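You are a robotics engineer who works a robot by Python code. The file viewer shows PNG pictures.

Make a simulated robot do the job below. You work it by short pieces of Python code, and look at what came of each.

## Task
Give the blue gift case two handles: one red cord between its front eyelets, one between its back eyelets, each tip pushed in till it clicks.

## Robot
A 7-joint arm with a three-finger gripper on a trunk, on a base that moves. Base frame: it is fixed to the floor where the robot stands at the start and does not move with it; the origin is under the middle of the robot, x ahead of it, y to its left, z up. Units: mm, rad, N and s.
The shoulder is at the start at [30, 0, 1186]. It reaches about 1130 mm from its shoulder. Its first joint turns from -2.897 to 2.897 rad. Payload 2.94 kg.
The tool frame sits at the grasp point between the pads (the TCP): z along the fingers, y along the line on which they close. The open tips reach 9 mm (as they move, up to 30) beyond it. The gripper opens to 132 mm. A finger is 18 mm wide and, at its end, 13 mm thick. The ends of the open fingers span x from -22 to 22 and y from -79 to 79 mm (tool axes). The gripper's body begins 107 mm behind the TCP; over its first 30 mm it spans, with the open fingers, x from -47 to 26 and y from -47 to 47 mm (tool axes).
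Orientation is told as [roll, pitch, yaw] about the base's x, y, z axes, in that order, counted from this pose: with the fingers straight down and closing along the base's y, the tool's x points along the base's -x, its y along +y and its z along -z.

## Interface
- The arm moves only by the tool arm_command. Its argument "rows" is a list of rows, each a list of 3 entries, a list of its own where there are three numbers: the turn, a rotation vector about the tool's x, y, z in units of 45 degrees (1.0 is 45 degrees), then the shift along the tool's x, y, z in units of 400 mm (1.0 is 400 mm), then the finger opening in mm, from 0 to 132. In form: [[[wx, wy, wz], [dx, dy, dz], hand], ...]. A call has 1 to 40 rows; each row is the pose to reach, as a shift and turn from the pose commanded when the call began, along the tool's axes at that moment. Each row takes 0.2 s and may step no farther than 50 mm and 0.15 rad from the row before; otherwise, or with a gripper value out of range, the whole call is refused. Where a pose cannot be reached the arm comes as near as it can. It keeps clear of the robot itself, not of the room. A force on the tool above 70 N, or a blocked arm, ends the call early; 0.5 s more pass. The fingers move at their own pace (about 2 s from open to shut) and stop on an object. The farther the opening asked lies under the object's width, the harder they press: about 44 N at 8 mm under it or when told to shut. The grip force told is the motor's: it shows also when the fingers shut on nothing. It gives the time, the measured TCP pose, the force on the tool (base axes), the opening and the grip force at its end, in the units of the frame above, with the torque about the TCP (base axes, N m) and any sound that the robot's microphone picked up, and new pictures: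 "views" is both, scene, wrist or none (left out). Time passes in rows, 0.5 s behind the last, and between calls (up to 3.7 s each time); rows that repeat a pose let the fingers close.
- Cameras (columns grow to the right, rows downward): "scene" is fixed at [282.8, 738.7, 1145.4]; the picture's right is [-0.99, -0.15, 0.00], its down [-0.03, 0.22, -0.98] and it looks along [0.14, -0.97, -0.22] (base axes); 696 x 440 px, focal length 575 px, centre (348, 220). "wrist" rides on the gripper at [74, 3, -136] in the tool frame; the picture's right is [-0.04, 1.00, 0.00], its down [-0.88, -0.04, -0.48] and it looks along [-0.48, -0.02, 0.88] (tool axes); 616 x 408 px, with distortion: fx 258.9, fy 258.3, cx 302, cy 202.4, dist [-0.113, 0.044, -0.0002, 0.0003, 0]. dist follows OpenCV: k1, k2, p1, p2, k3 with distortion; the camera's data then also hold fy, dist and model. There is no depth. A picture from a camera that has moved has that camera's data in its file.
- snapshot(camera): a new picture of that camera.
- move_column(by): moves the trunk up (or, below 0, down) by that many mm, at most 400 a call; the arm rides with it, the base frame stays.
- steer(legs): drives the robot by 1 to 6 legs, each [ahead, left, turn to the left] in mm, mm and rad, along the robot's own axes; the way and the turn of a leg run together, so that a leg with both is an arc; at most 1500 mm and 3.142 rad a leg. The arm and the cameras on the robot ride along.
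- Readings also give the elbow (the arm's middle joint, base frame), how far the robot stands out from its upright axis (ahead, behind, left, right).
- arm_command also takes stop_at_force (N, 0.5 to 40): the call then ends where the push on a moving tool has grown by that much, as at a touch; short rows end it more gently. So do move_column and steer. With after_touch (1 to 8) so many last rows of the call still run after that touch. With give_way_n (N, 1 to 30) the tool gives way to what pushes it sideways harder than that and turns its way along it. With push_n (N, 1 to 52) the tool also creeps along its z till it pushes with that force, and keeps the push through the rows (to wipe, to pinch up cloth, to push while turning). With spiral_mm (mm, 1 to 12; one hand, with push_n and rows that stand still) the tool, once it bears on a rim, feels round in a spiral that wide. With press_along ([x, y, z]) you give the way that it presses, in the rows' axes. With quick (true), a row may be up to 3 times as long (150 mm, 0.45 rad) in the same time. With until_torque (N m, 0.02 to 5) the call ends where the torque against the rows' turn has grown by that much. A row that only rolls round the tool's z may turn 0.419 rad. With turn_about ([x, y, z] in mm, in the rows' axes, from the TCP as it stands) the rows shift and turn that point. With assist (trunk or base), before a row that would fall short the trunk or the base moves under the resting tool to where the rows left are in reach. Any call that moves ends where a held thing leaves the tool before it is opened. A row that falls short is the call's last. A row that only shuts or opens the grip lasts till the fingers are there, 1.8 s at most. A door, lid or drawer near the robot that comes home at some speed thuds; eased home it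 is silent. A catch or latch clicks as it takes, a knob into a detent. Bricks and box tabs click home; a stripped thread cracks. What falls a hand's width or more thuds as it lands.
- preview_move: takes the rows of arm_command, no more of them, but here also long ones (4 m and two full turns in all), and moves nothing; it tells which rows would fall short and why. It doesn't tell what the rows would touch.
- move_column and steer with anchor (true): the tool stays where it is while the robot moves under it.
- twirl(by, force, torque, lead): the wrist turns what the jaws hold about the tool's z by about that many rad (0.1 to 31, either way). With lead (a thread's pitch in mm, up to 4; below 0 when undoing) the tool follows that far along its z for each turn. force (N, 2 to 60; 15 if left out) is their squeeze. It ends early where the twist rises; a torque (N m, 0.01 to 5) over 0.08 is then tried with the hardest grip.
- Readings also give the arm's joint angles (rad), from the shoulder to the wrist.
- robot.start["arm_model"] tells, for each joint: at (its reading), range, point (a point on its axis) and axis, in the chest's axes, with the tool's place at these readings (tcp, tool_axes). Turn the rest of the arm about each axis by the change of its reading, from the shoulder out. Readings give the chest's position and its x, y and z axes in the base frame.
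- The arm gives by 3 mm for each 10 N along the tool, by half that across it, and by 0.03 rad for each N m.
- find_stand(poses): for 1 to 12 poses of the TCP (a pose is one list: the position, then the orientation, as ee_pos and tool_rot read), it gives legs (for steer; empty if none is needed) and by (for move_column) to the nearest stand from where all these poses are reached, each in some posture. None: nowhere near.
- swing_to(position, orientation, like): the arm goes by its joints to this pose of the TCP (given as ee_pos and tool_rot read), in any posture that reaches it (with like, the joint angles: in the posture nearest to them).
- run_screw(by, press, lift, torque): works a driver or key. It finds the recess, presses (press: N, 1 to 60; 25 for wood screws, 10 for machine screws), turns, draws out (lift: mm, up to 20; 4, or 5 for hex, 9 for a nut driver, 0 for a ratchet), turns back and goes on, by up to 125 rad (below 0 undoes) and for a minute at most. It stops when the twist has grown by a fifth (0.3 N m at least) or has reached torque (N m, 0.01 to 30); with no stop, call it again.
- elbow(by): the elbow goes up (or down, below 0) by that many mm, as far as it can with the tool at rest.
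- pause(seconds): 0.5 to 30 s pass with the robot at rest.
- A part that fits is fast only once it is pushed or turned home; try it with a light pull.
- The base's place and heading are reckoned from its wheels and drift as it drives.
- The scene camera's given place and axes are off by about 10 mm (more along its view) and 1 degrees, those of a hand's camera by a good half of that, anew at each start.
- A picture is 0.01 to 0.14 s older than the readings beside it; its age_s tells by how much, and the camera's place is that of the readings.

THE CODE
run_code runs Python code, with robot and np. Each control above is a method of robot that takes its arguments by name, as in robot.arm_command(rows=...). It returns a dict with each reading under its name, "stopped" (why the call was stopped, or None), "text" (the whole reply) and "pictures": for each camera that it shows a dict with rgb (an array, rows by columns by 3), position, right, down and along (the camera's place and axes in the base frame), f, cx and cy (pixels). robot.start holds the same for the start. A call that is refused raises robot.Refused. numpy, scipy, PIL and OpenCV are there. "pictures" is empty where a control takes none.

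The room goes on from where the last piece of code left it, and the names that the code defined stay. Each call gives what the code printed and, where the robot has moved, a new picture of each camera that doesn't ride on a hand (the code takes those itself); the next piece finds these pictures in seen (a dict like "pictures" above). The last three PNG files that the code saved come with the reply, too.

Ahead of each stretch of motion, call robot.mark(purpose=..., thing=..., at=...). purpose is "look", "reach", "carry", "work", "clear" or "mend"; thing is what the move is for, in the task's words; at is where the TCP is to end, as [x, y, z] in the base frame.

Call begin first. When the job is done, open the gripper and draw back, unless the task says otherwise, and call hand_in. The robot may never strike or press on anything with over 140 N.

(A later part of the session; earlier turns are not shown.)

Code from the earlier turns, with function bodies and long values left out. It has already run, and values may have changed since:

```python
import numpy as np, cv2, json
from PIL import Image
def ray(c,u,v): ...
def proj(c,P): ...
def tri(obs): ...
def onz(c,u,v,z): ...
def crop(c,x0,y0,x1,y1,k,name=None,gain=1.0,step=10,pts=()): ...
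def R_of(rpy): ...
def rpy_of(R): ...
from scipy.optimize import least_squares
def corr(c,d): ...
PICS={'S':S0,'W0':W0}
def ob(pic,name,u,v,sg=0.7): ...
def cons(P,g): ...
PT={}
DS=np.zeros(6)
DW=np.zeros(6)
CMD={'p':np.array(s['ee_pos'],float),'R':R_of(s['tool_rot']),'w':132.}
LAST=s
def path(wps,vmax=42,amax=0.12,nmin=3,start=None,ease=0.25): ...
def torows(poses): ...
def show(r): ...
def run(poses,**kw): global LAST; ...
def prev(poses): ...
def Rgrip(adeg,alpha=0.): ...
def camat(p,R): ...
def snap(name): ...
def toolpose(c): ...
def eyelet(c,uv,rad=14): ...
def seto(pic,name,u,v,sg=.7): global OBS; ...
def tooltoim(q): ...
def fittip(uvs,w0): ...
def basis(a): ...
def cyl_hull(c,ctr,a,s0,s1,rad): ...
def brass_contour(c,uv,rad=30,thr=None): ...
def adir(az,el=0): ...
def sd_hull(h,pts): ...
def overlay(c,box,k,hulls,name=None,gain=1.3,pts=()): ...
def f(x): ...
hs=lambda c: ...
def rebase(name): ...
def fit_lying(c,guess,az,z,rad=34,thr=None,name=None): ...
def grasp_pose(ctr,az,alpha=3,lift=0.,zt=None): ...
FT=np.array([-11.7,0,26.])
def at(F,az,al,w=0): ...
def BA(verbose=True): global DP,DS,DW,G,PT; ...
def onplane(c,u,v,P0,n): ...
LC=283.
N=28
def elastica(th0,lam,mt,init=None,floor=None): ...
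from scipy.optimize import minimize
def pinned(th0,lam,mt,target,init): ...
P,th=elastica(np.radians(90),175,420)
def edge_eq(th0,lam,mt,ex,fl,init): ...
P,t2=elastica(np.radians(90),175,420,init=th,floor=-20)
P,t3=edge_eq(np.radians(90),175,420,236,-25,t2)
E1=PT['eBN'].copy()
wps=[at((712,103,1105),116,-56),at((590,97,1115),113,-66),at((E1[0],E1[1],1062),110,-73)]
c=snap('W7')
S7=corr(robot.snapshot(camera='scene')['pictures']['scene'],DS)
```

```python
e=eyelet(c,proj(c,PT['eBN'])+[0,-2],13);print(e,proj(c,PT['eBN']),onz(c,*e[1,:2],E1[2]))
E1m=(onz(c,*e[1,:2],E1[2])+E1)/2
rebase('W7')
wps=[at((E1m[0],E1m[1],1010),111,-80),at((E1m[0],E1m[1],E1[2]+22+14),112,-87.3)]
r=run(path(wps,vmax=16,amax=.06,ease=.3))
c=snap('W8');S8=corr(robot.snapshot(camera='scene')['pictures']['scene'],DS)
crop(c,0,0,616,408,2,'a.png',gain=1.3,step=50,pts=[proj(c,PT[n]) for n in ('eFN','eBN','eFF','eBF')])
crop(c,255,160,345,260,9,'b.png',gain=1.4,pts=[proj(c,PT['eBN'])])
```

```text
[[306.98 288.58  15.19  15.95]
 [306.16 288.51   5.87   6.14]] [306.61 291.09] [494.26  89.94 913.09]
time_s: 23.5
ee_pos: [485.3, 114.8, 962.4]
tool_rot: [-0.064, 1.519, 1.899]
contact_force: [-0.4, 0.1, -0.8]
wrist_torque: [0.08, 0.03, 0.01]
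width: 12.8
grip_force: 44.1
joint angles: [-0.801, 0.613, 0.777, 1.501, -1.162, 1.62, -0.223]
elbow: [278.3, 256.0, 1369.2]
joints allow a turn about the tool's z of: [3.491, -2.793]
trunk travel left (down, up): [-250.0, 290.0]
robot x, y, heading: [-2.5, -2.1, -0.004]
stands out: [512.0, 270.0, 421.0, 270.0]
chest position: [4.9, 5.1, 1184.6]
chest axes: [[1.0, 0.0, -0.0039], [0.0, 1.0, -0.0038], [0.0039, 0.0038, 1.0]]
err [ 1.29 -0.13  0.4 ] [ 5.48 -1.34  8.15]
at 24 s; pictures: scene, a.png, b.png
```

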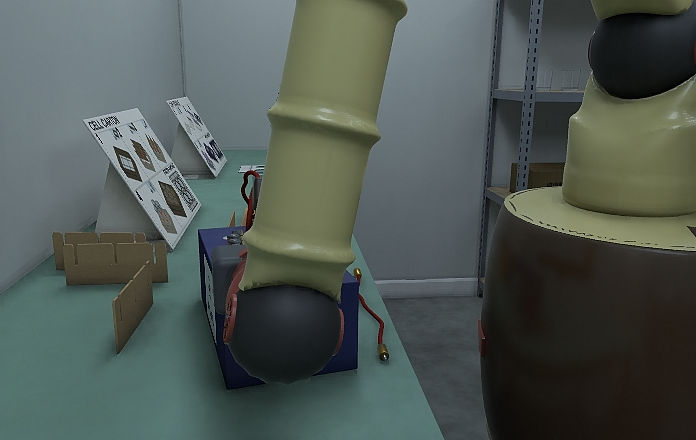

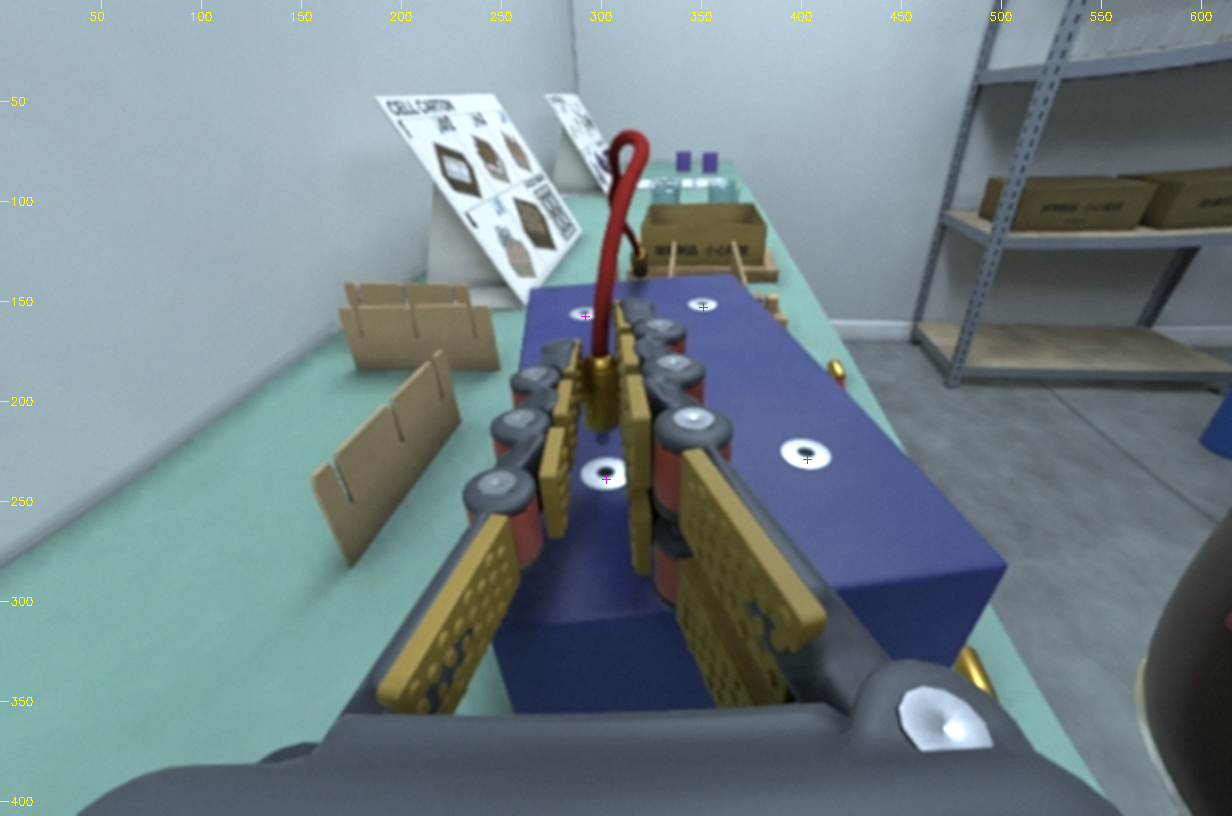

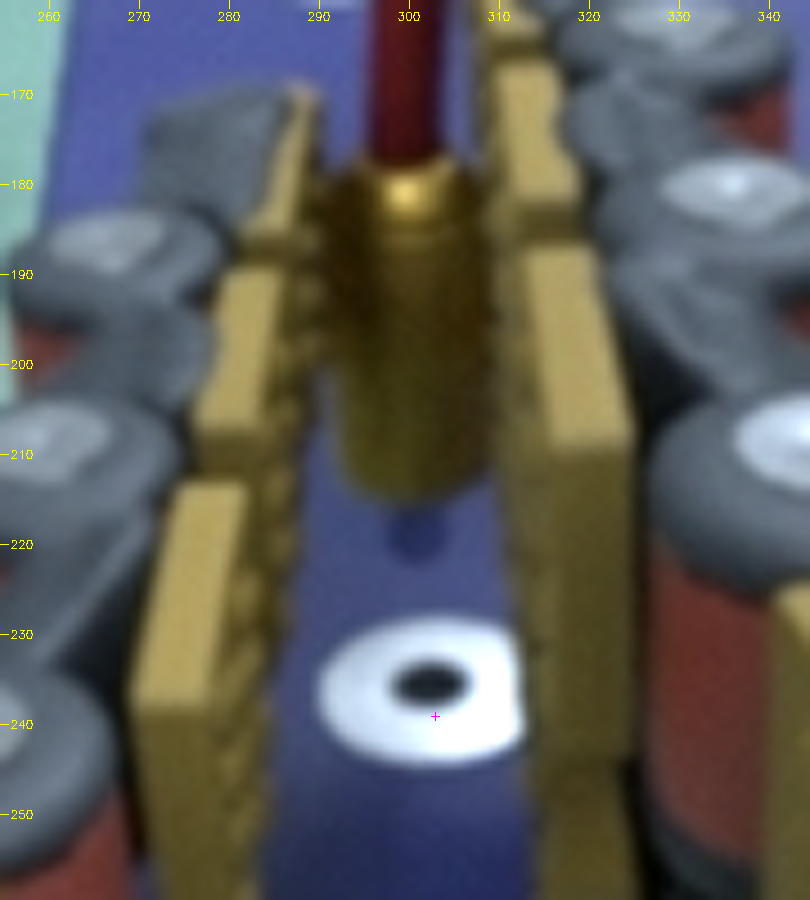

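```python
def hole(c,uv,rad=7):
    x0,y0=int(round(uv[0]))-rad,int(round(uv[1]))-rad
    g=cv2.resize(c['rgb'][y0:y0+2*rad+1,x0:x0+2*rad+1,1].astype(np.float32),None,fx=10,fy=10,interpolation=cv2.INTER_CUBIC)
    m=g.shape[0]//2;sub=g[m-18:m+18,m-18:m+18];iy,ix=np.unravel_index(sub.argmin(),sub.shape);iy+=m-18;ix+=m-18
    lo=g[iy,ix];hi=min(g[iy,ix:].max(),g[iy,:ix].max(),g[iy:,ix].max(),g[:iy,ix].max())
    n,lab=cv2.connectedComponents((g<lo+(hi-lo)*.55).astype(np.uint8));ys,xs=np.nonzero(lab==lab[iy,ix])
    return np.array([(xs.mean()+.5)/10-.5+x0,(ys.mean()+.5)/10-.5+y0]),np.ptp(xs)/10,np.ptp(ys)/10
def pnp(name,uvs,sp=2.,sr=.004):
    f=lambda d:np.concatenate([(proj(corr(PICS[name],DW+d),PT[n])-uv[:2])/(uv[2] if len(uv)>2 else .3) for n,uv in uvs.items()]+[d/[sp,sp,sp,sr,sr,sr]])
    so=least_squares(f,np.zeros(6),x_scale=[1,1,1,.003,.003,.003]);d=so.x;cc=corr(PICS[name],DW+d)
    ct=camat(np.zeros(3),np.eye(3));Rw=np.array([cc['right'],cc['down'],cc['along']]).T@np.array([ct['right'],ct['down'],ct['along']])
    pwd=cc['position']-Rw@ct['position']
    print('pnp d',d[:3],d[3:]*1000,'res',so.fun[:-6],'tool at',pwd,'read',toolpose(PICS[name])[0]);return cc,pwd,Rw
uvs={n:hole(c,uv)[0] for n,uv in dict(eBN=(302.4,235.5),eFN=(402.5,225.5),eFF=(351,151.5),eBF=(291.7,156)).items()};print(uvs,hole(c,(302.4,235.5)))
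cc,pwd,Rw=pnp('W8',uvs)
print('eyelet in tool',Rw.T@(PT['eBN']-pwd),'down in tool',Rw.T@[0,0,-1])
CT=camat(np.zeros(3),np.eye(3));CT['rgb']=c['rgb']
AT=np.array([-np.cos(np.radians(2.7)),0,np.sin(np.radians(2.7))])
def tiphulls(cam,F,a): return [cyl_hull(cam,F,a,-12,12,6),cyl_hull(cam,F,a,12,19.5,2.5),cyl_hull(cam,F,a,19.5,22,1.2)]
overlay(CT,(270,160,335,250),10,tiphulls(CT,FT,AT),'a.png',gain=1.5)
CT6=dict(CT);CT6['rgb']=PICS['W6']['rgb']
overlay(CT6,(270,160,335,250),10,tiphulls(CT,FT,AT),'b.png',gain=1.3)
crop(c,295,100,345,150,16,'c.png',gain=1.6)
```

```text
{'eBN': array([302.23, 235.59]), 'eFN': array([402.54, 225.68]), 'eFF': array([350.57, 151.15]), 'eBF': array([291.69, 155.7 ])} (array([302.23, 235.59]), np.float64(8.0), np.float64(4.8))
pnp d [0.09 2.48 0.21] [-1.08  2.29  0.33] res [ 0.02  0.35 -0.28 -0.16  0.48 -0.13 -0.03  0.04] tool at [482.7  115.67 959.82] read [483.45 114.68 962.2 ]
eyelet in tool [-45.43  -0.52  27.29] down in tool [-1.    0.    0.05]
at 24 s; pictures: a.png, b.png, c.png
```

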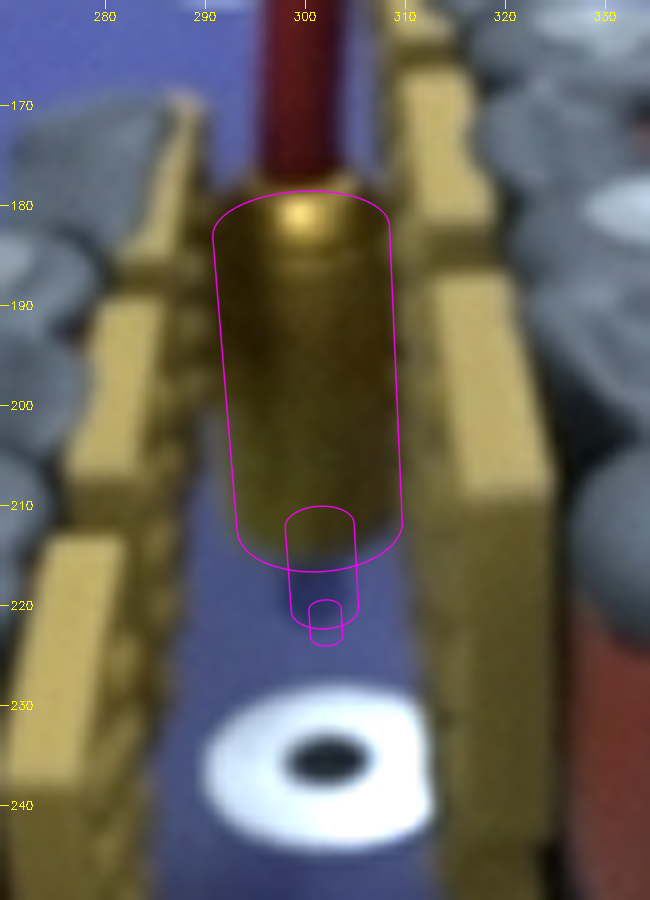

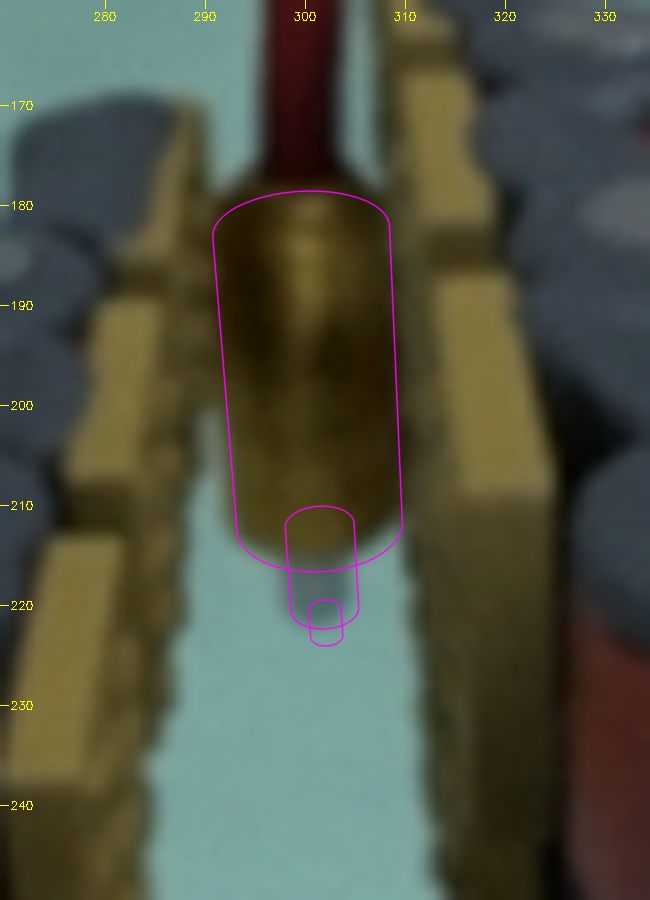

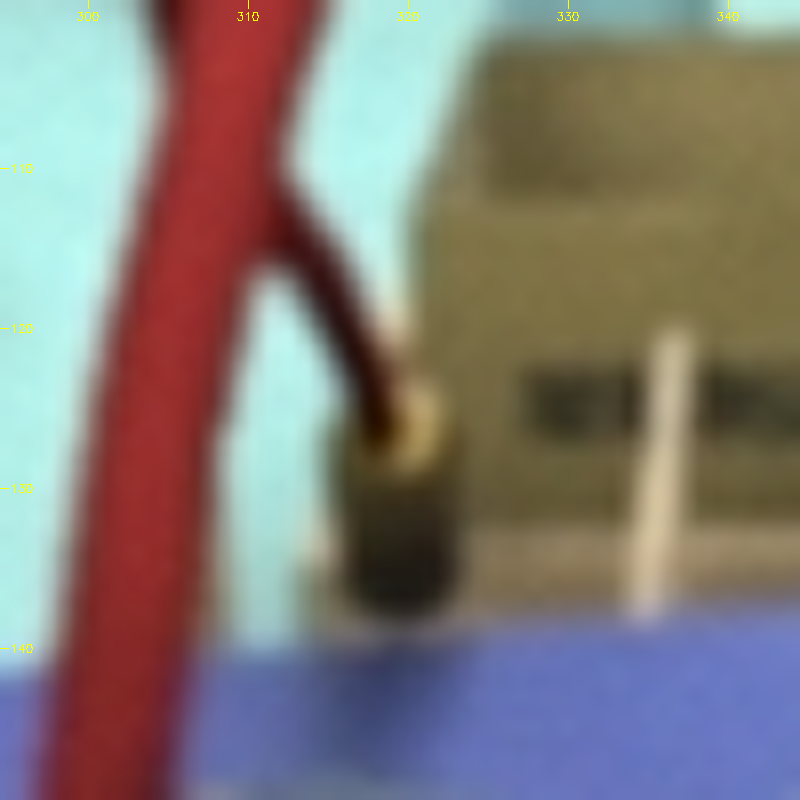

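```python
CMD['p'],CMD['R']=pwd.copy(),Rw.copy()
PIN=np.array([-32.7,-0.8,27.0])
d=PT['eBN']-(pwd+Rw@PIN);print(d)
robot.mark(purpose='work',thing='push the back cord\'s left tip into the back left eyelet',at=(pwd+d+[0,0,-10]).tolist())
zs=[3,6.5,9.5]+list(np.arange(11,27,1.5))
poses=[(pwd+[d[0],d[1],-z],Rw,0) for z in zs]
r=run(poses,stop_at_force=5)
c=snap('W9');print(toolpose(PICS['W9'])[0])
crop(c,0,0,616,408,2,'a.png',gain=1.3,step=50)
crop(c,255,160,345,260,9,'b.png',gain=1.4)
```

```text
[ -0.35   0.22 -12.73]
time_s: 25.7
ee_pos: [484.5, 113.7, 947.9]
tool_rot: [-0.045, 1.522, 1.921]
contact_force: [-0.9, -2.0, 1.8]
wrist_torque: [-0.1, 0.0, -0.02]
width: 12.8
grip_force: 43.9
joint angles: [-0.799, 0.646, 0.78, 1.478, -1.162, 1.616, -0.211]
elbow: [283.2, 258.3, 1356.8]
joints allow a turn about the tool's z of: [3.491, -2.793]
trunk travel left (down, up): [-250.0, 290.0]
robot x, y, heading: [-2.5, -2.1, -0.004]
stands out: [512.0, 270.0, 420.0, 270.0]
chest position: [4.8, 4.8, 1184.6]
chest axes: [[1.0, -0.0001, -0.0038], [0.0001, 1.0, -0.0035], [0.0038, 0.0035, 1.0]]
stopped in row 8: the force on the tool changed by as much as was asked; the commanded pose now lies on the row's line, as far along as the tool got
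err [ 2.14 -2.19 14.08] [-1.37  0.77  6.58]
[482.87 114.65 948.36]
at 26 s; pictures: scene, a.png, b.png
```

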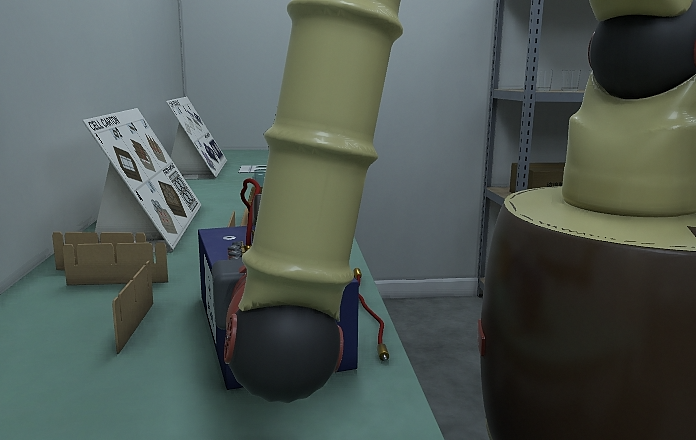

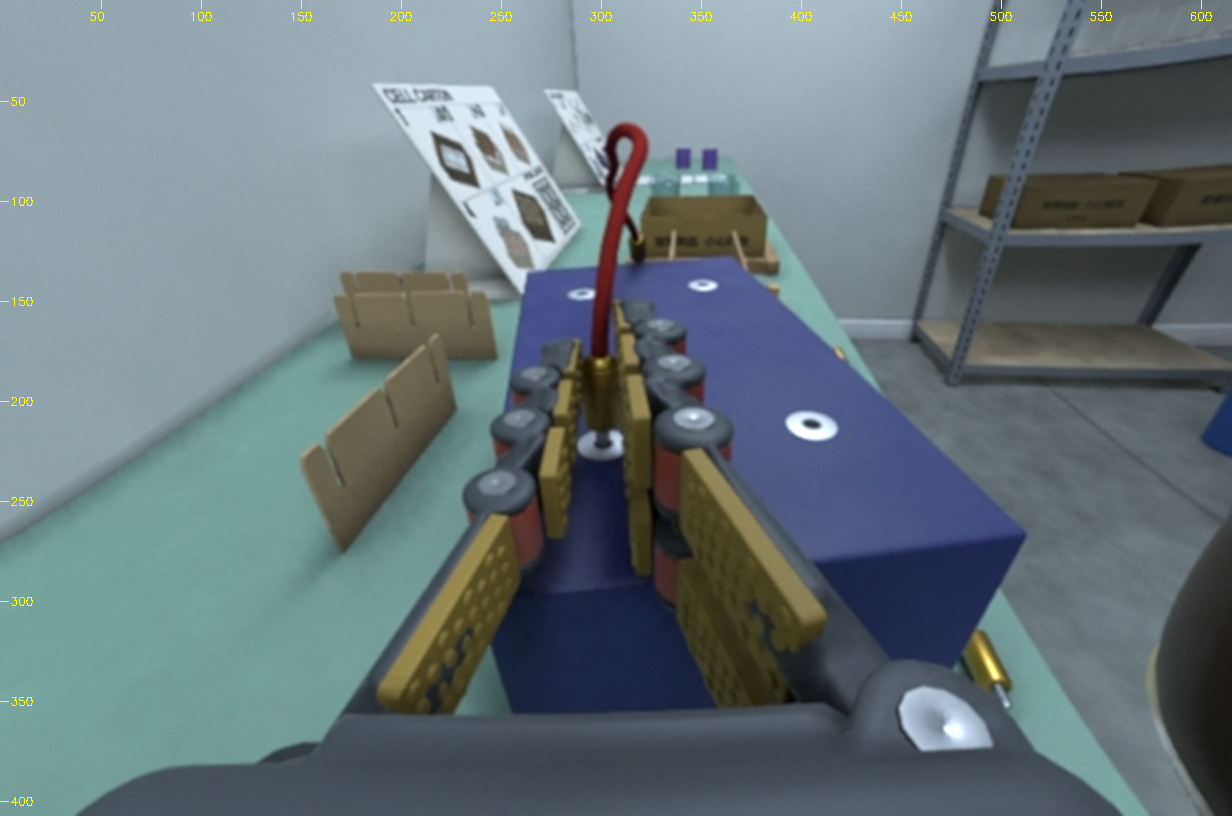

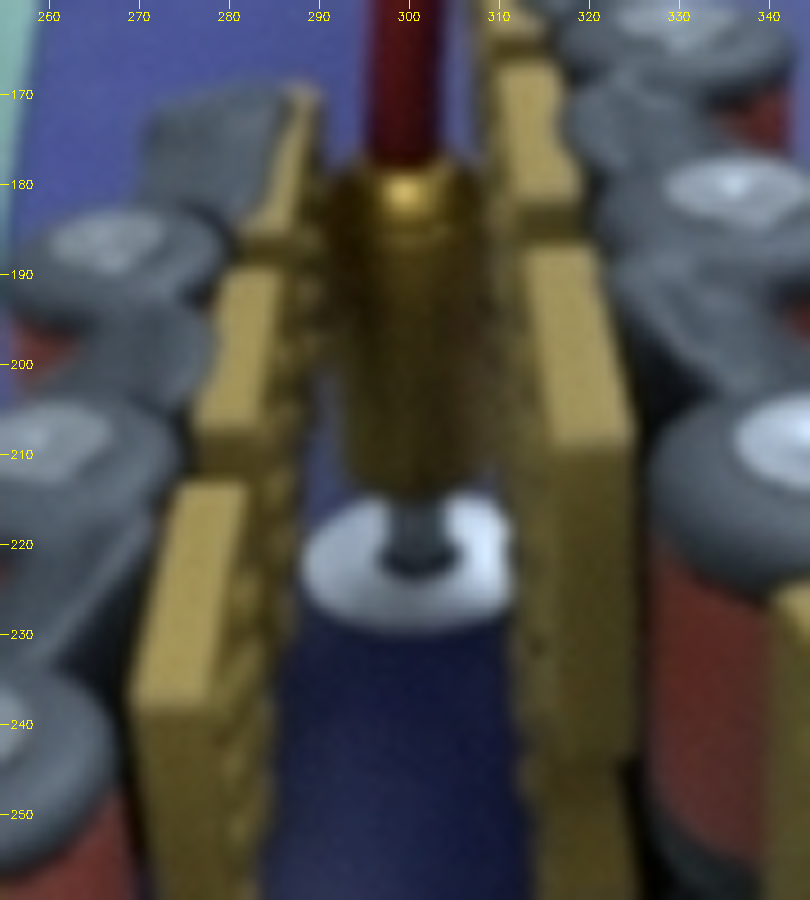

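```python
def press(n=18,sp=2.5,w=0,rows=3):
    global LAST
    dn=CMD['R'].T@[0,0,-1.]
    r=robot.arm_command(rows=[[[0,0,0],[0,0,0],w]]*rows,push_n=n,press_along=dn.tolist(),**({'spiral_mm':sp} if sp else {}));LAST=r;print(r['text']);return r
rebase('W9')
r=press(18,2.5)
c=snap('W10');print(toolpose(PICS['W10'])[0])
crop(c,0,0,616,408,2,'a.png',gain=1.3,step=50)
crop(c,255,160,345,260,9,'b.png',gain=1.6)
```

```text
time_s: 29.7
ee_pos: [484.1, 116.0, 937.0]
tool_rot: [-0.909, 1.571, 1.042]
contact_force: [-1.7, -0.3, 3.9]
mean force: [-1.61, -1.56, 7.34]
wrist_torque: [-0.05, 0.04, -0.06]
width: 12.8
grip_force: 43.7
joint angles: [-0.798, 0.707, 0.777, 1.435, -1.161, 1.658, -0.199]
elbow: [286.0, 265.6, 1334.8]
joints allow a turn about the tool's z of: [3.316, -2.793]
the tool went since the first touch: [-0.1, 0.8, -7.3]
trunk travel left (down, up): [-250.0, 290.0]
robot x, y, heading: [-2.5, -2.1, -0.004]
stands out: [511.0, 270.0, 422.0, 270.0]
chest position: [4.4, 5.2, 1184.5]
chest axes: [[1.0, -0.0001, -0.0035], [0.0, 1.0, -0.0039], [0.0035, 0.0039, 1.0]]
heard: snap
stopped in row 3: it sank and bears again, or is held from two sides; the commanded pose is now the measured one
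[483.05 115.55 936.65]
at 30 s; pictures: scene, a.png, b.png
```

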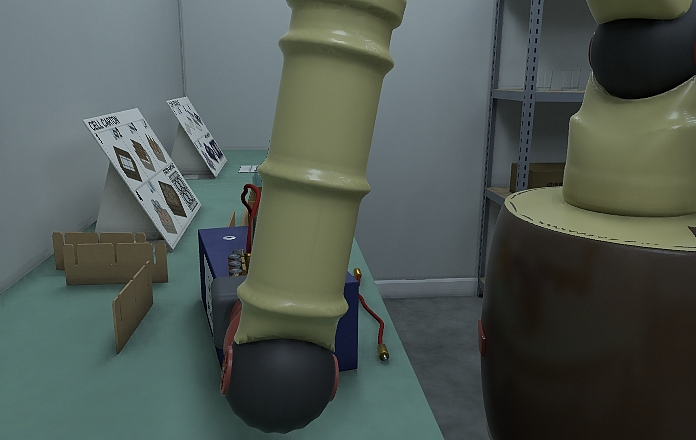

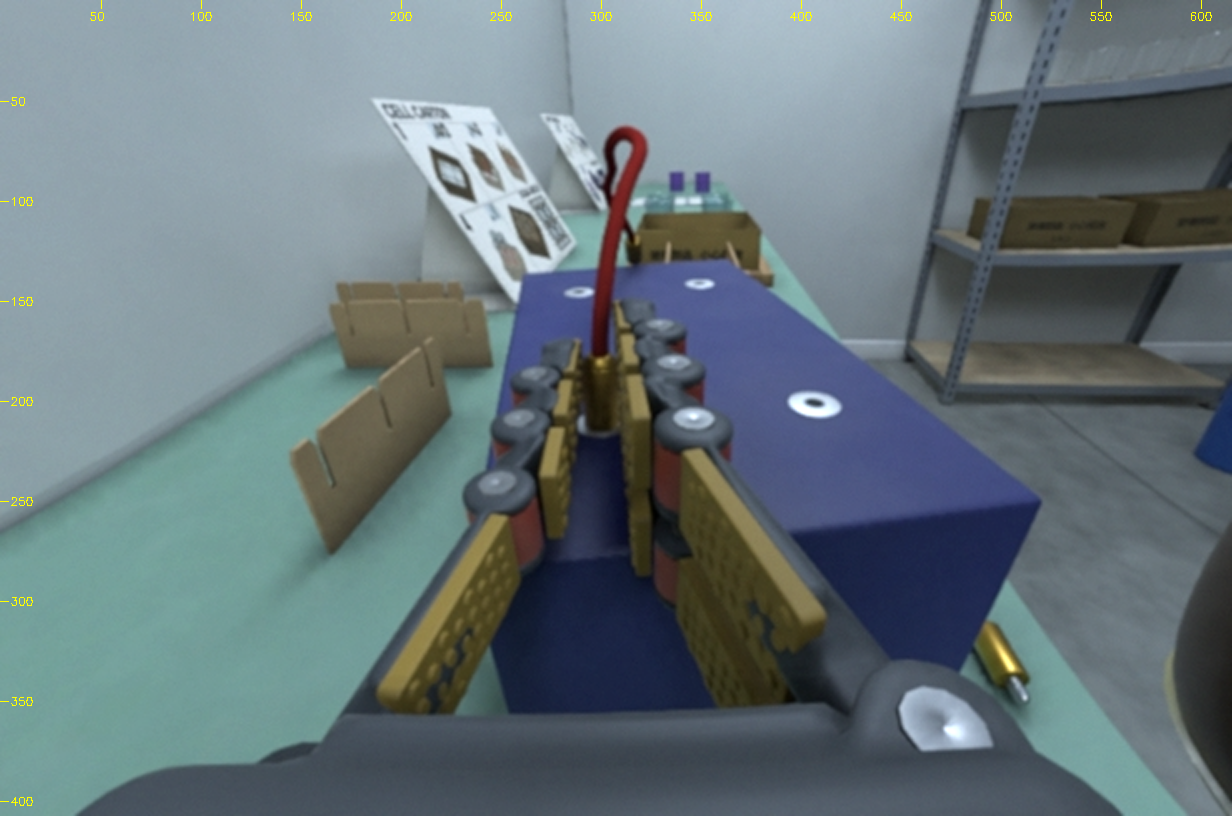

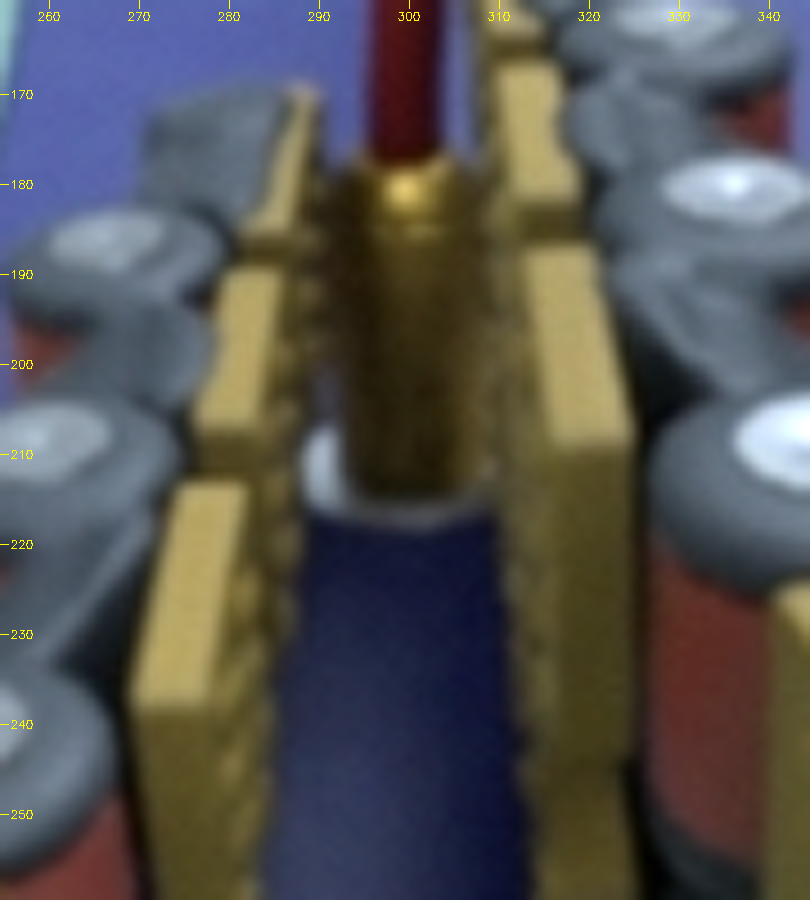

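```python
rebase('W10')
p0=CMD['p'].copy();Rh=CMD['R'].copy()
r=run([(p0+[0,0,.6*i],Rh,0) for i in range(1,7)]+[(p0+[0,0,3.6],Rh,0)]*2,stop_at_force=7)
c=snap('W11');print(toolpose(PICS['W11'])[0]-p0)
Image.fromarray(np.hstack([crop(corr(PICS['W10'],DW),270,180,430,240,5,gain=1.6),crop(c,270,180,430,240,5,gain=1.6)])).save('a.png')
print(hole(corr(PICS['W10'],DW),(406.5,201)),hole(c,(406.5,202)))
```

```text
time_s: 31.2
ee_pos: [484.2, 115.8, 937.5]
tool_rot: [-0.02, 1.564, 1.932]
contact_force: [-1.3, -0.3, -1.0]
wrist_torque: [0.11, 0.05, 0.01]
width: 12.8
grip_force: 43.9
joint angles: [-0.798, 0.698, 0.778, 1.442, -1.159, 1.649, -0.201]
elbow: [286.1, 263.6, 1333.9]
joints allow a turn about the tool's z of: [3.316, -2.793]
trunk travel left (down, up): [-250.0, 290.0]
robot x, y, heading: [-2.5, -2.1, -0.004]
stands out: [512.0, 270.0, 422.0, 270.0]
chest position: [5.1, 5.3, 1184.7]
chest axes: [[1.0, 0.0, -0.0041], [0.0, 1.0, -0.004], [0.0041, 0.004, 1.0]]
stopped in row 5: the force on the tool changed by as much as was asked; the commanded pose now lies on the row's line, as far along as the tool got
err [ 1.15  0.25 -2.75] [7.7  1.89 6.28]
[ 1.01 -0.8   0.46]
(array([406.82, 200.94]), np.float64(8.7), np.float64(3.9)) (array([406.77, 201.35]), np.float64(8.7), np.float64(3.7))
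at 31 s; pictures: scene, a.png
```

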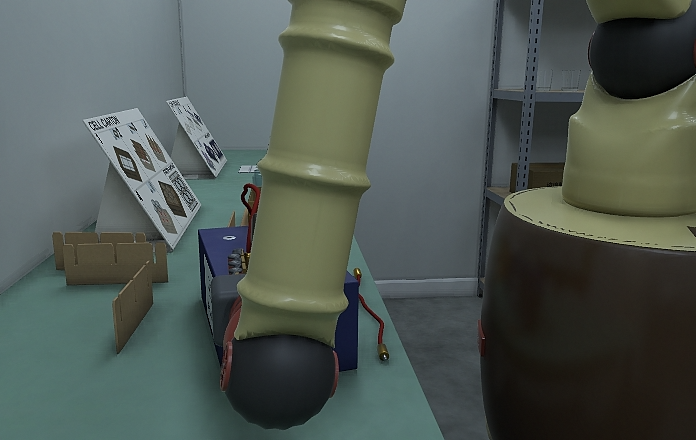

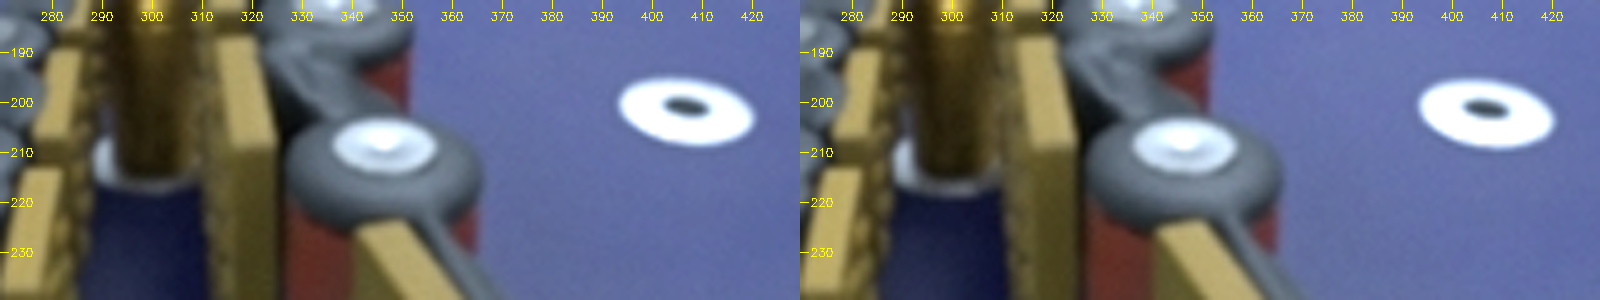

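```python
rebase('W11');p0=CMD['p'].copy();Rh=CMD['R'].copy()
robot.mark(purpose='clear',thing='back cord\'s left tip',at=[455,135,1010])
st=(p0,Rh,30)
P_=[st]+path([(p0-Rh[:,2]*32+[0,0,14],Rgrip(111,-86),30),((455,110,1035),Rgrip(92,-58),34),((470,20,1085),Rgrip(50,-22),40),((510,-85,1075),Rgrip(5,-5),44)],start=st,amax=.135,ease=.18)
print(len(P_));prev(P_)
r=run(P_)
c=snap('W12');S12=corr(robot.snapshot(camera='scene')['pictures']['scene'],DS)
crop(c,0,0,616,408,2,'a.png',gain=1.3,step=50,pts=[proj(c,PT[n]) for n in ('eFN','eBN','eFF','eBF')])
crop(S12,190,160,330,300,7,'b.png',gain=1.6)
```

```text
26
every row is in reach
time_s: 38.3
ee_pos: [510.1, -85.5, 1074.6]
tool_rot: [-0.005, 0.076, 0.093]
contact_force: [-0.3, 0.0, 0.0]
wrist_torque: [0.01, 0.03, 0.01]
width: 44.2
grip_force: 0.1
joint angles: [0.166, -0.007, 0.59, 1.674, -0.026, 0.955, -0.241]
elbow: [184.6, -28.3, 1575.0]
joints allow a turn about the tool's z of: [3.142, -2.618]
trunk travel left (down, up): [-250.0, 290.0]
robot x, y, heading: [-2.5, -2.1, -0.004]
stands out: [587.0, 270.0, 275.0, 270.0]
chest position: [4.7, 0.4, 1185.6]
chest axes: [[1.0, 0.0, -0.0038], [0.0, 1.0, -0.0004], [0.0038, 0.0004, 1.0]]
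err [ 0.1 -0.5 -0.4] [ -3.95 -11.67   6.14]
at 38 s; pictures: scene, a.png, b.png
```

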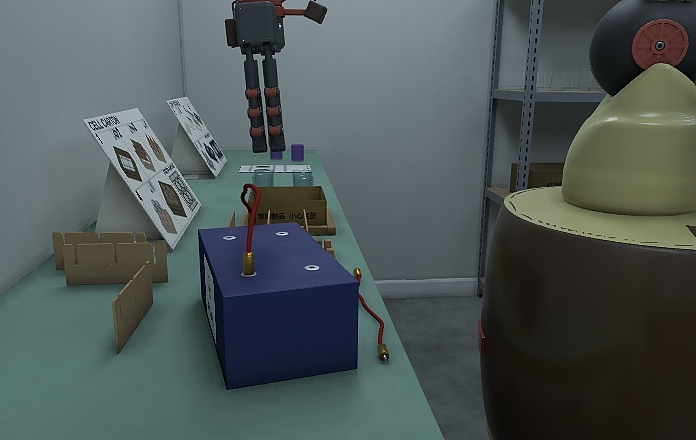

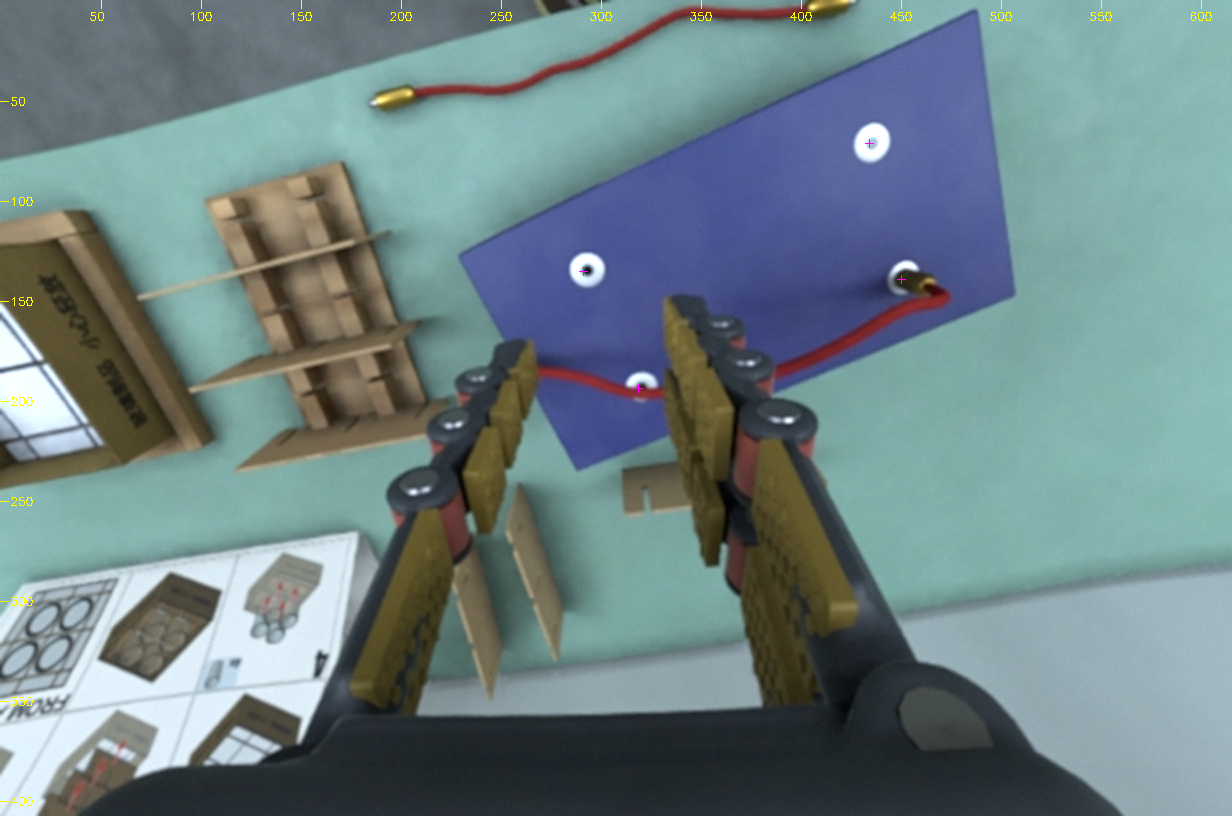

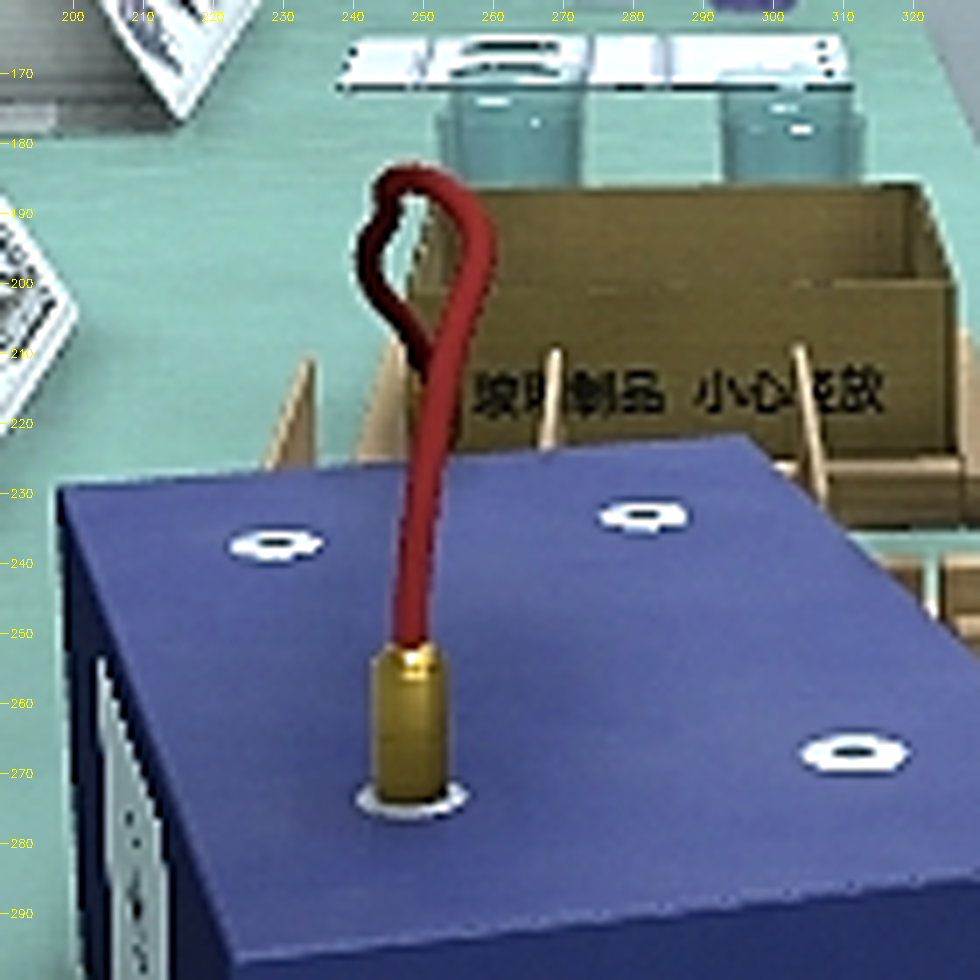

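```python
uv12={n:eyelet(c,proj(c,PT[n]),14)[0,:2]+[0,0] for n in ('eFF','eFN')};print(uv12)
c12=c
c11=corr(PICS['W11'],DW)
a1=crop(c11,295,100,340,145,16,gain=1.8);a2=crop(S12,232,195,277,240,16,gain=2.0)
Image.fromarray(np.hstack([a1,a2])).save('a.png')
crop(c,225,150,345,230,10,'b.png',gain=1.4)
print(onz(S12,251.5,225.5,912))
for uv in [(270,185.5),(280,186),(290,188.5),(300,192),(320,196)]:
    o,d=ray(c,*uv);print(uv,[(z,np.round(proj(S12,o+d*(z-o[2])/d[2]),0).tolist()) for z in (930,945,960,975,990)])
```

```text
{'eFF': array([293.05, 134.16]), 'eFN': array([435.62,  70.66])}
[ 558.3  -135.57  912.  ]
(270, 185.5) [(930, [250.0, 217.0]), (945, [253.0, 208.0]), (960, [256.0, 199.0]), (975, [258.0, 190.0]), (990, [261.0, 181.0])]
(280, 186) [(930, [247.0, 219.0]), (945, [250.0, 210.0]), (960, [253.0, 201.0]), (975, [257.0, 192.0]), (990, [260.0, 182.0])]
(290, 188.5) [(930, [243.0, 221.0]), (945, [247.0, 212.0]), (960, [250.0, 202.0]), (975, [253.0, 193.0]), (990, [257.0, 183.0])]
(300, 192) [(930, [239.0, 223.0]), (945, [242.0, 213.0]), (960, [246.0, 204.0]), (975, [249.0, 194.0]), (990, [253.0, 184.0])]
(320, 196) [(930, [231.0, 226.0]), (945, [235.0, 216.0]), (960, [239.0, 206.0]), (975, [243.0, 196.0]), (990, [247.0, 186.0])]
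at 38 s; pictures: a.png, b.png
```

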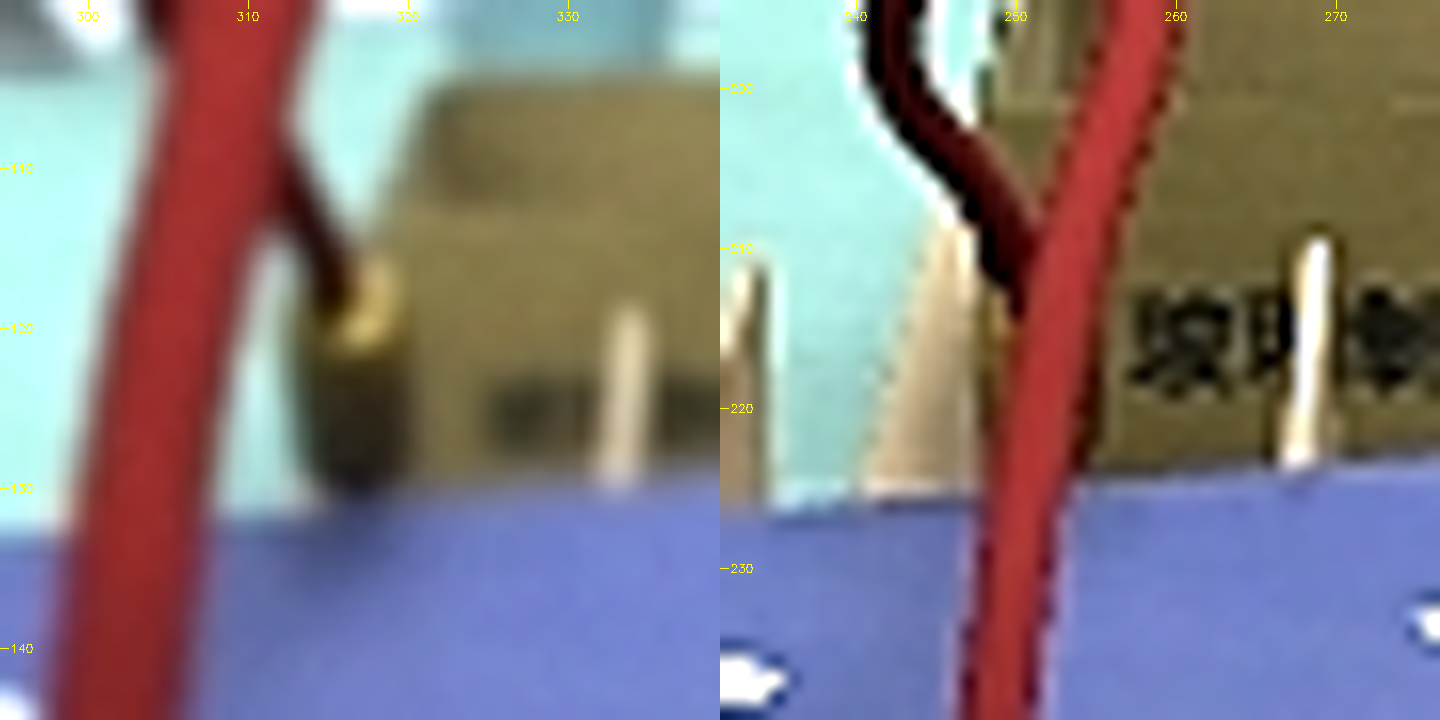

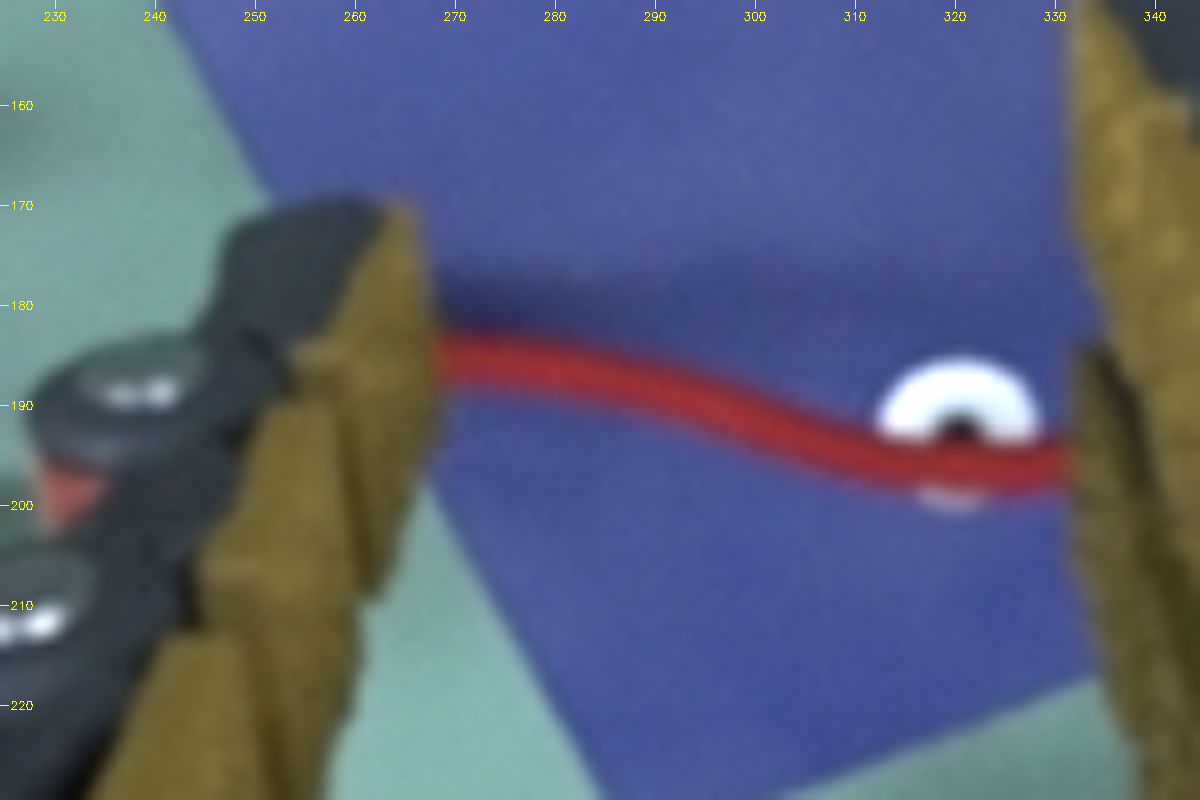

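```python
rebase('W12')
Fg=np.array([555.5,-128,923.])
robot.mark(purpose='reach',thing='right tip of the back red cord',at=at(Fg,-73,-39)[0].tolist())
R=Rgrip(-58,-33);p=Fg-R@np.array([-11.7,0,26+55.])
print(p)
r=run(path([((545,-140,1045),Rgrip(-32,-18),42),(p,R,40)],amax=.125))
c=snap('W13');S13=corr(robot.snapshot(camera='scene')['pictures']['scene'],DS)
crop(c,0,0,616,408,2,'a.png',gain=1.3,step=50,pts=[proj(c,PT[n]) for n in ('eFN','eBN','eFF','eBF')])
crop(c,255,115,345,205,10,'b.png',gain=1.4,pts=[proj(c,Fg)])
```

```text
[ 573.68 -157.09  997.3 ]
time_s: 42.6
ee_pos: [575.9, -157.4, 999.3]
tool_rot: [-0.002, 0.576, -1.016]
contact_force: [0.4, -0.1, 0.7]
wrist_torque: [0.02, 0.01, 0.03]
width: 40.5
grip_force: 0.1
joint angles: [0.428, 0.555, 0.468, 1.23, 0.312, 1.389, 0.45]
elbow: [331.7, -139.1, 1458.3]
joints allow a turn about the tool's z of: [2.443, -3.491]
trunk travel left (down, up): [-250.0, 290.0]
robot x, y, heading: [-2.5, -2.1, -0.004]
stands out: [716.0, 270.0, 272.0, 347.0]
chest position: [5.8, -1.7, 1184.7]
chest axes: [[1.0, 0.0, -0.0053], [0.0, 1.0, 0.0011], [0.0053, -0.0011, 1.0]]
err [ 2.22 -0.31  2.  ] [-0.85  1.45 -2.62]
at 43 s; pictures: scene, a.png, b.png
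```

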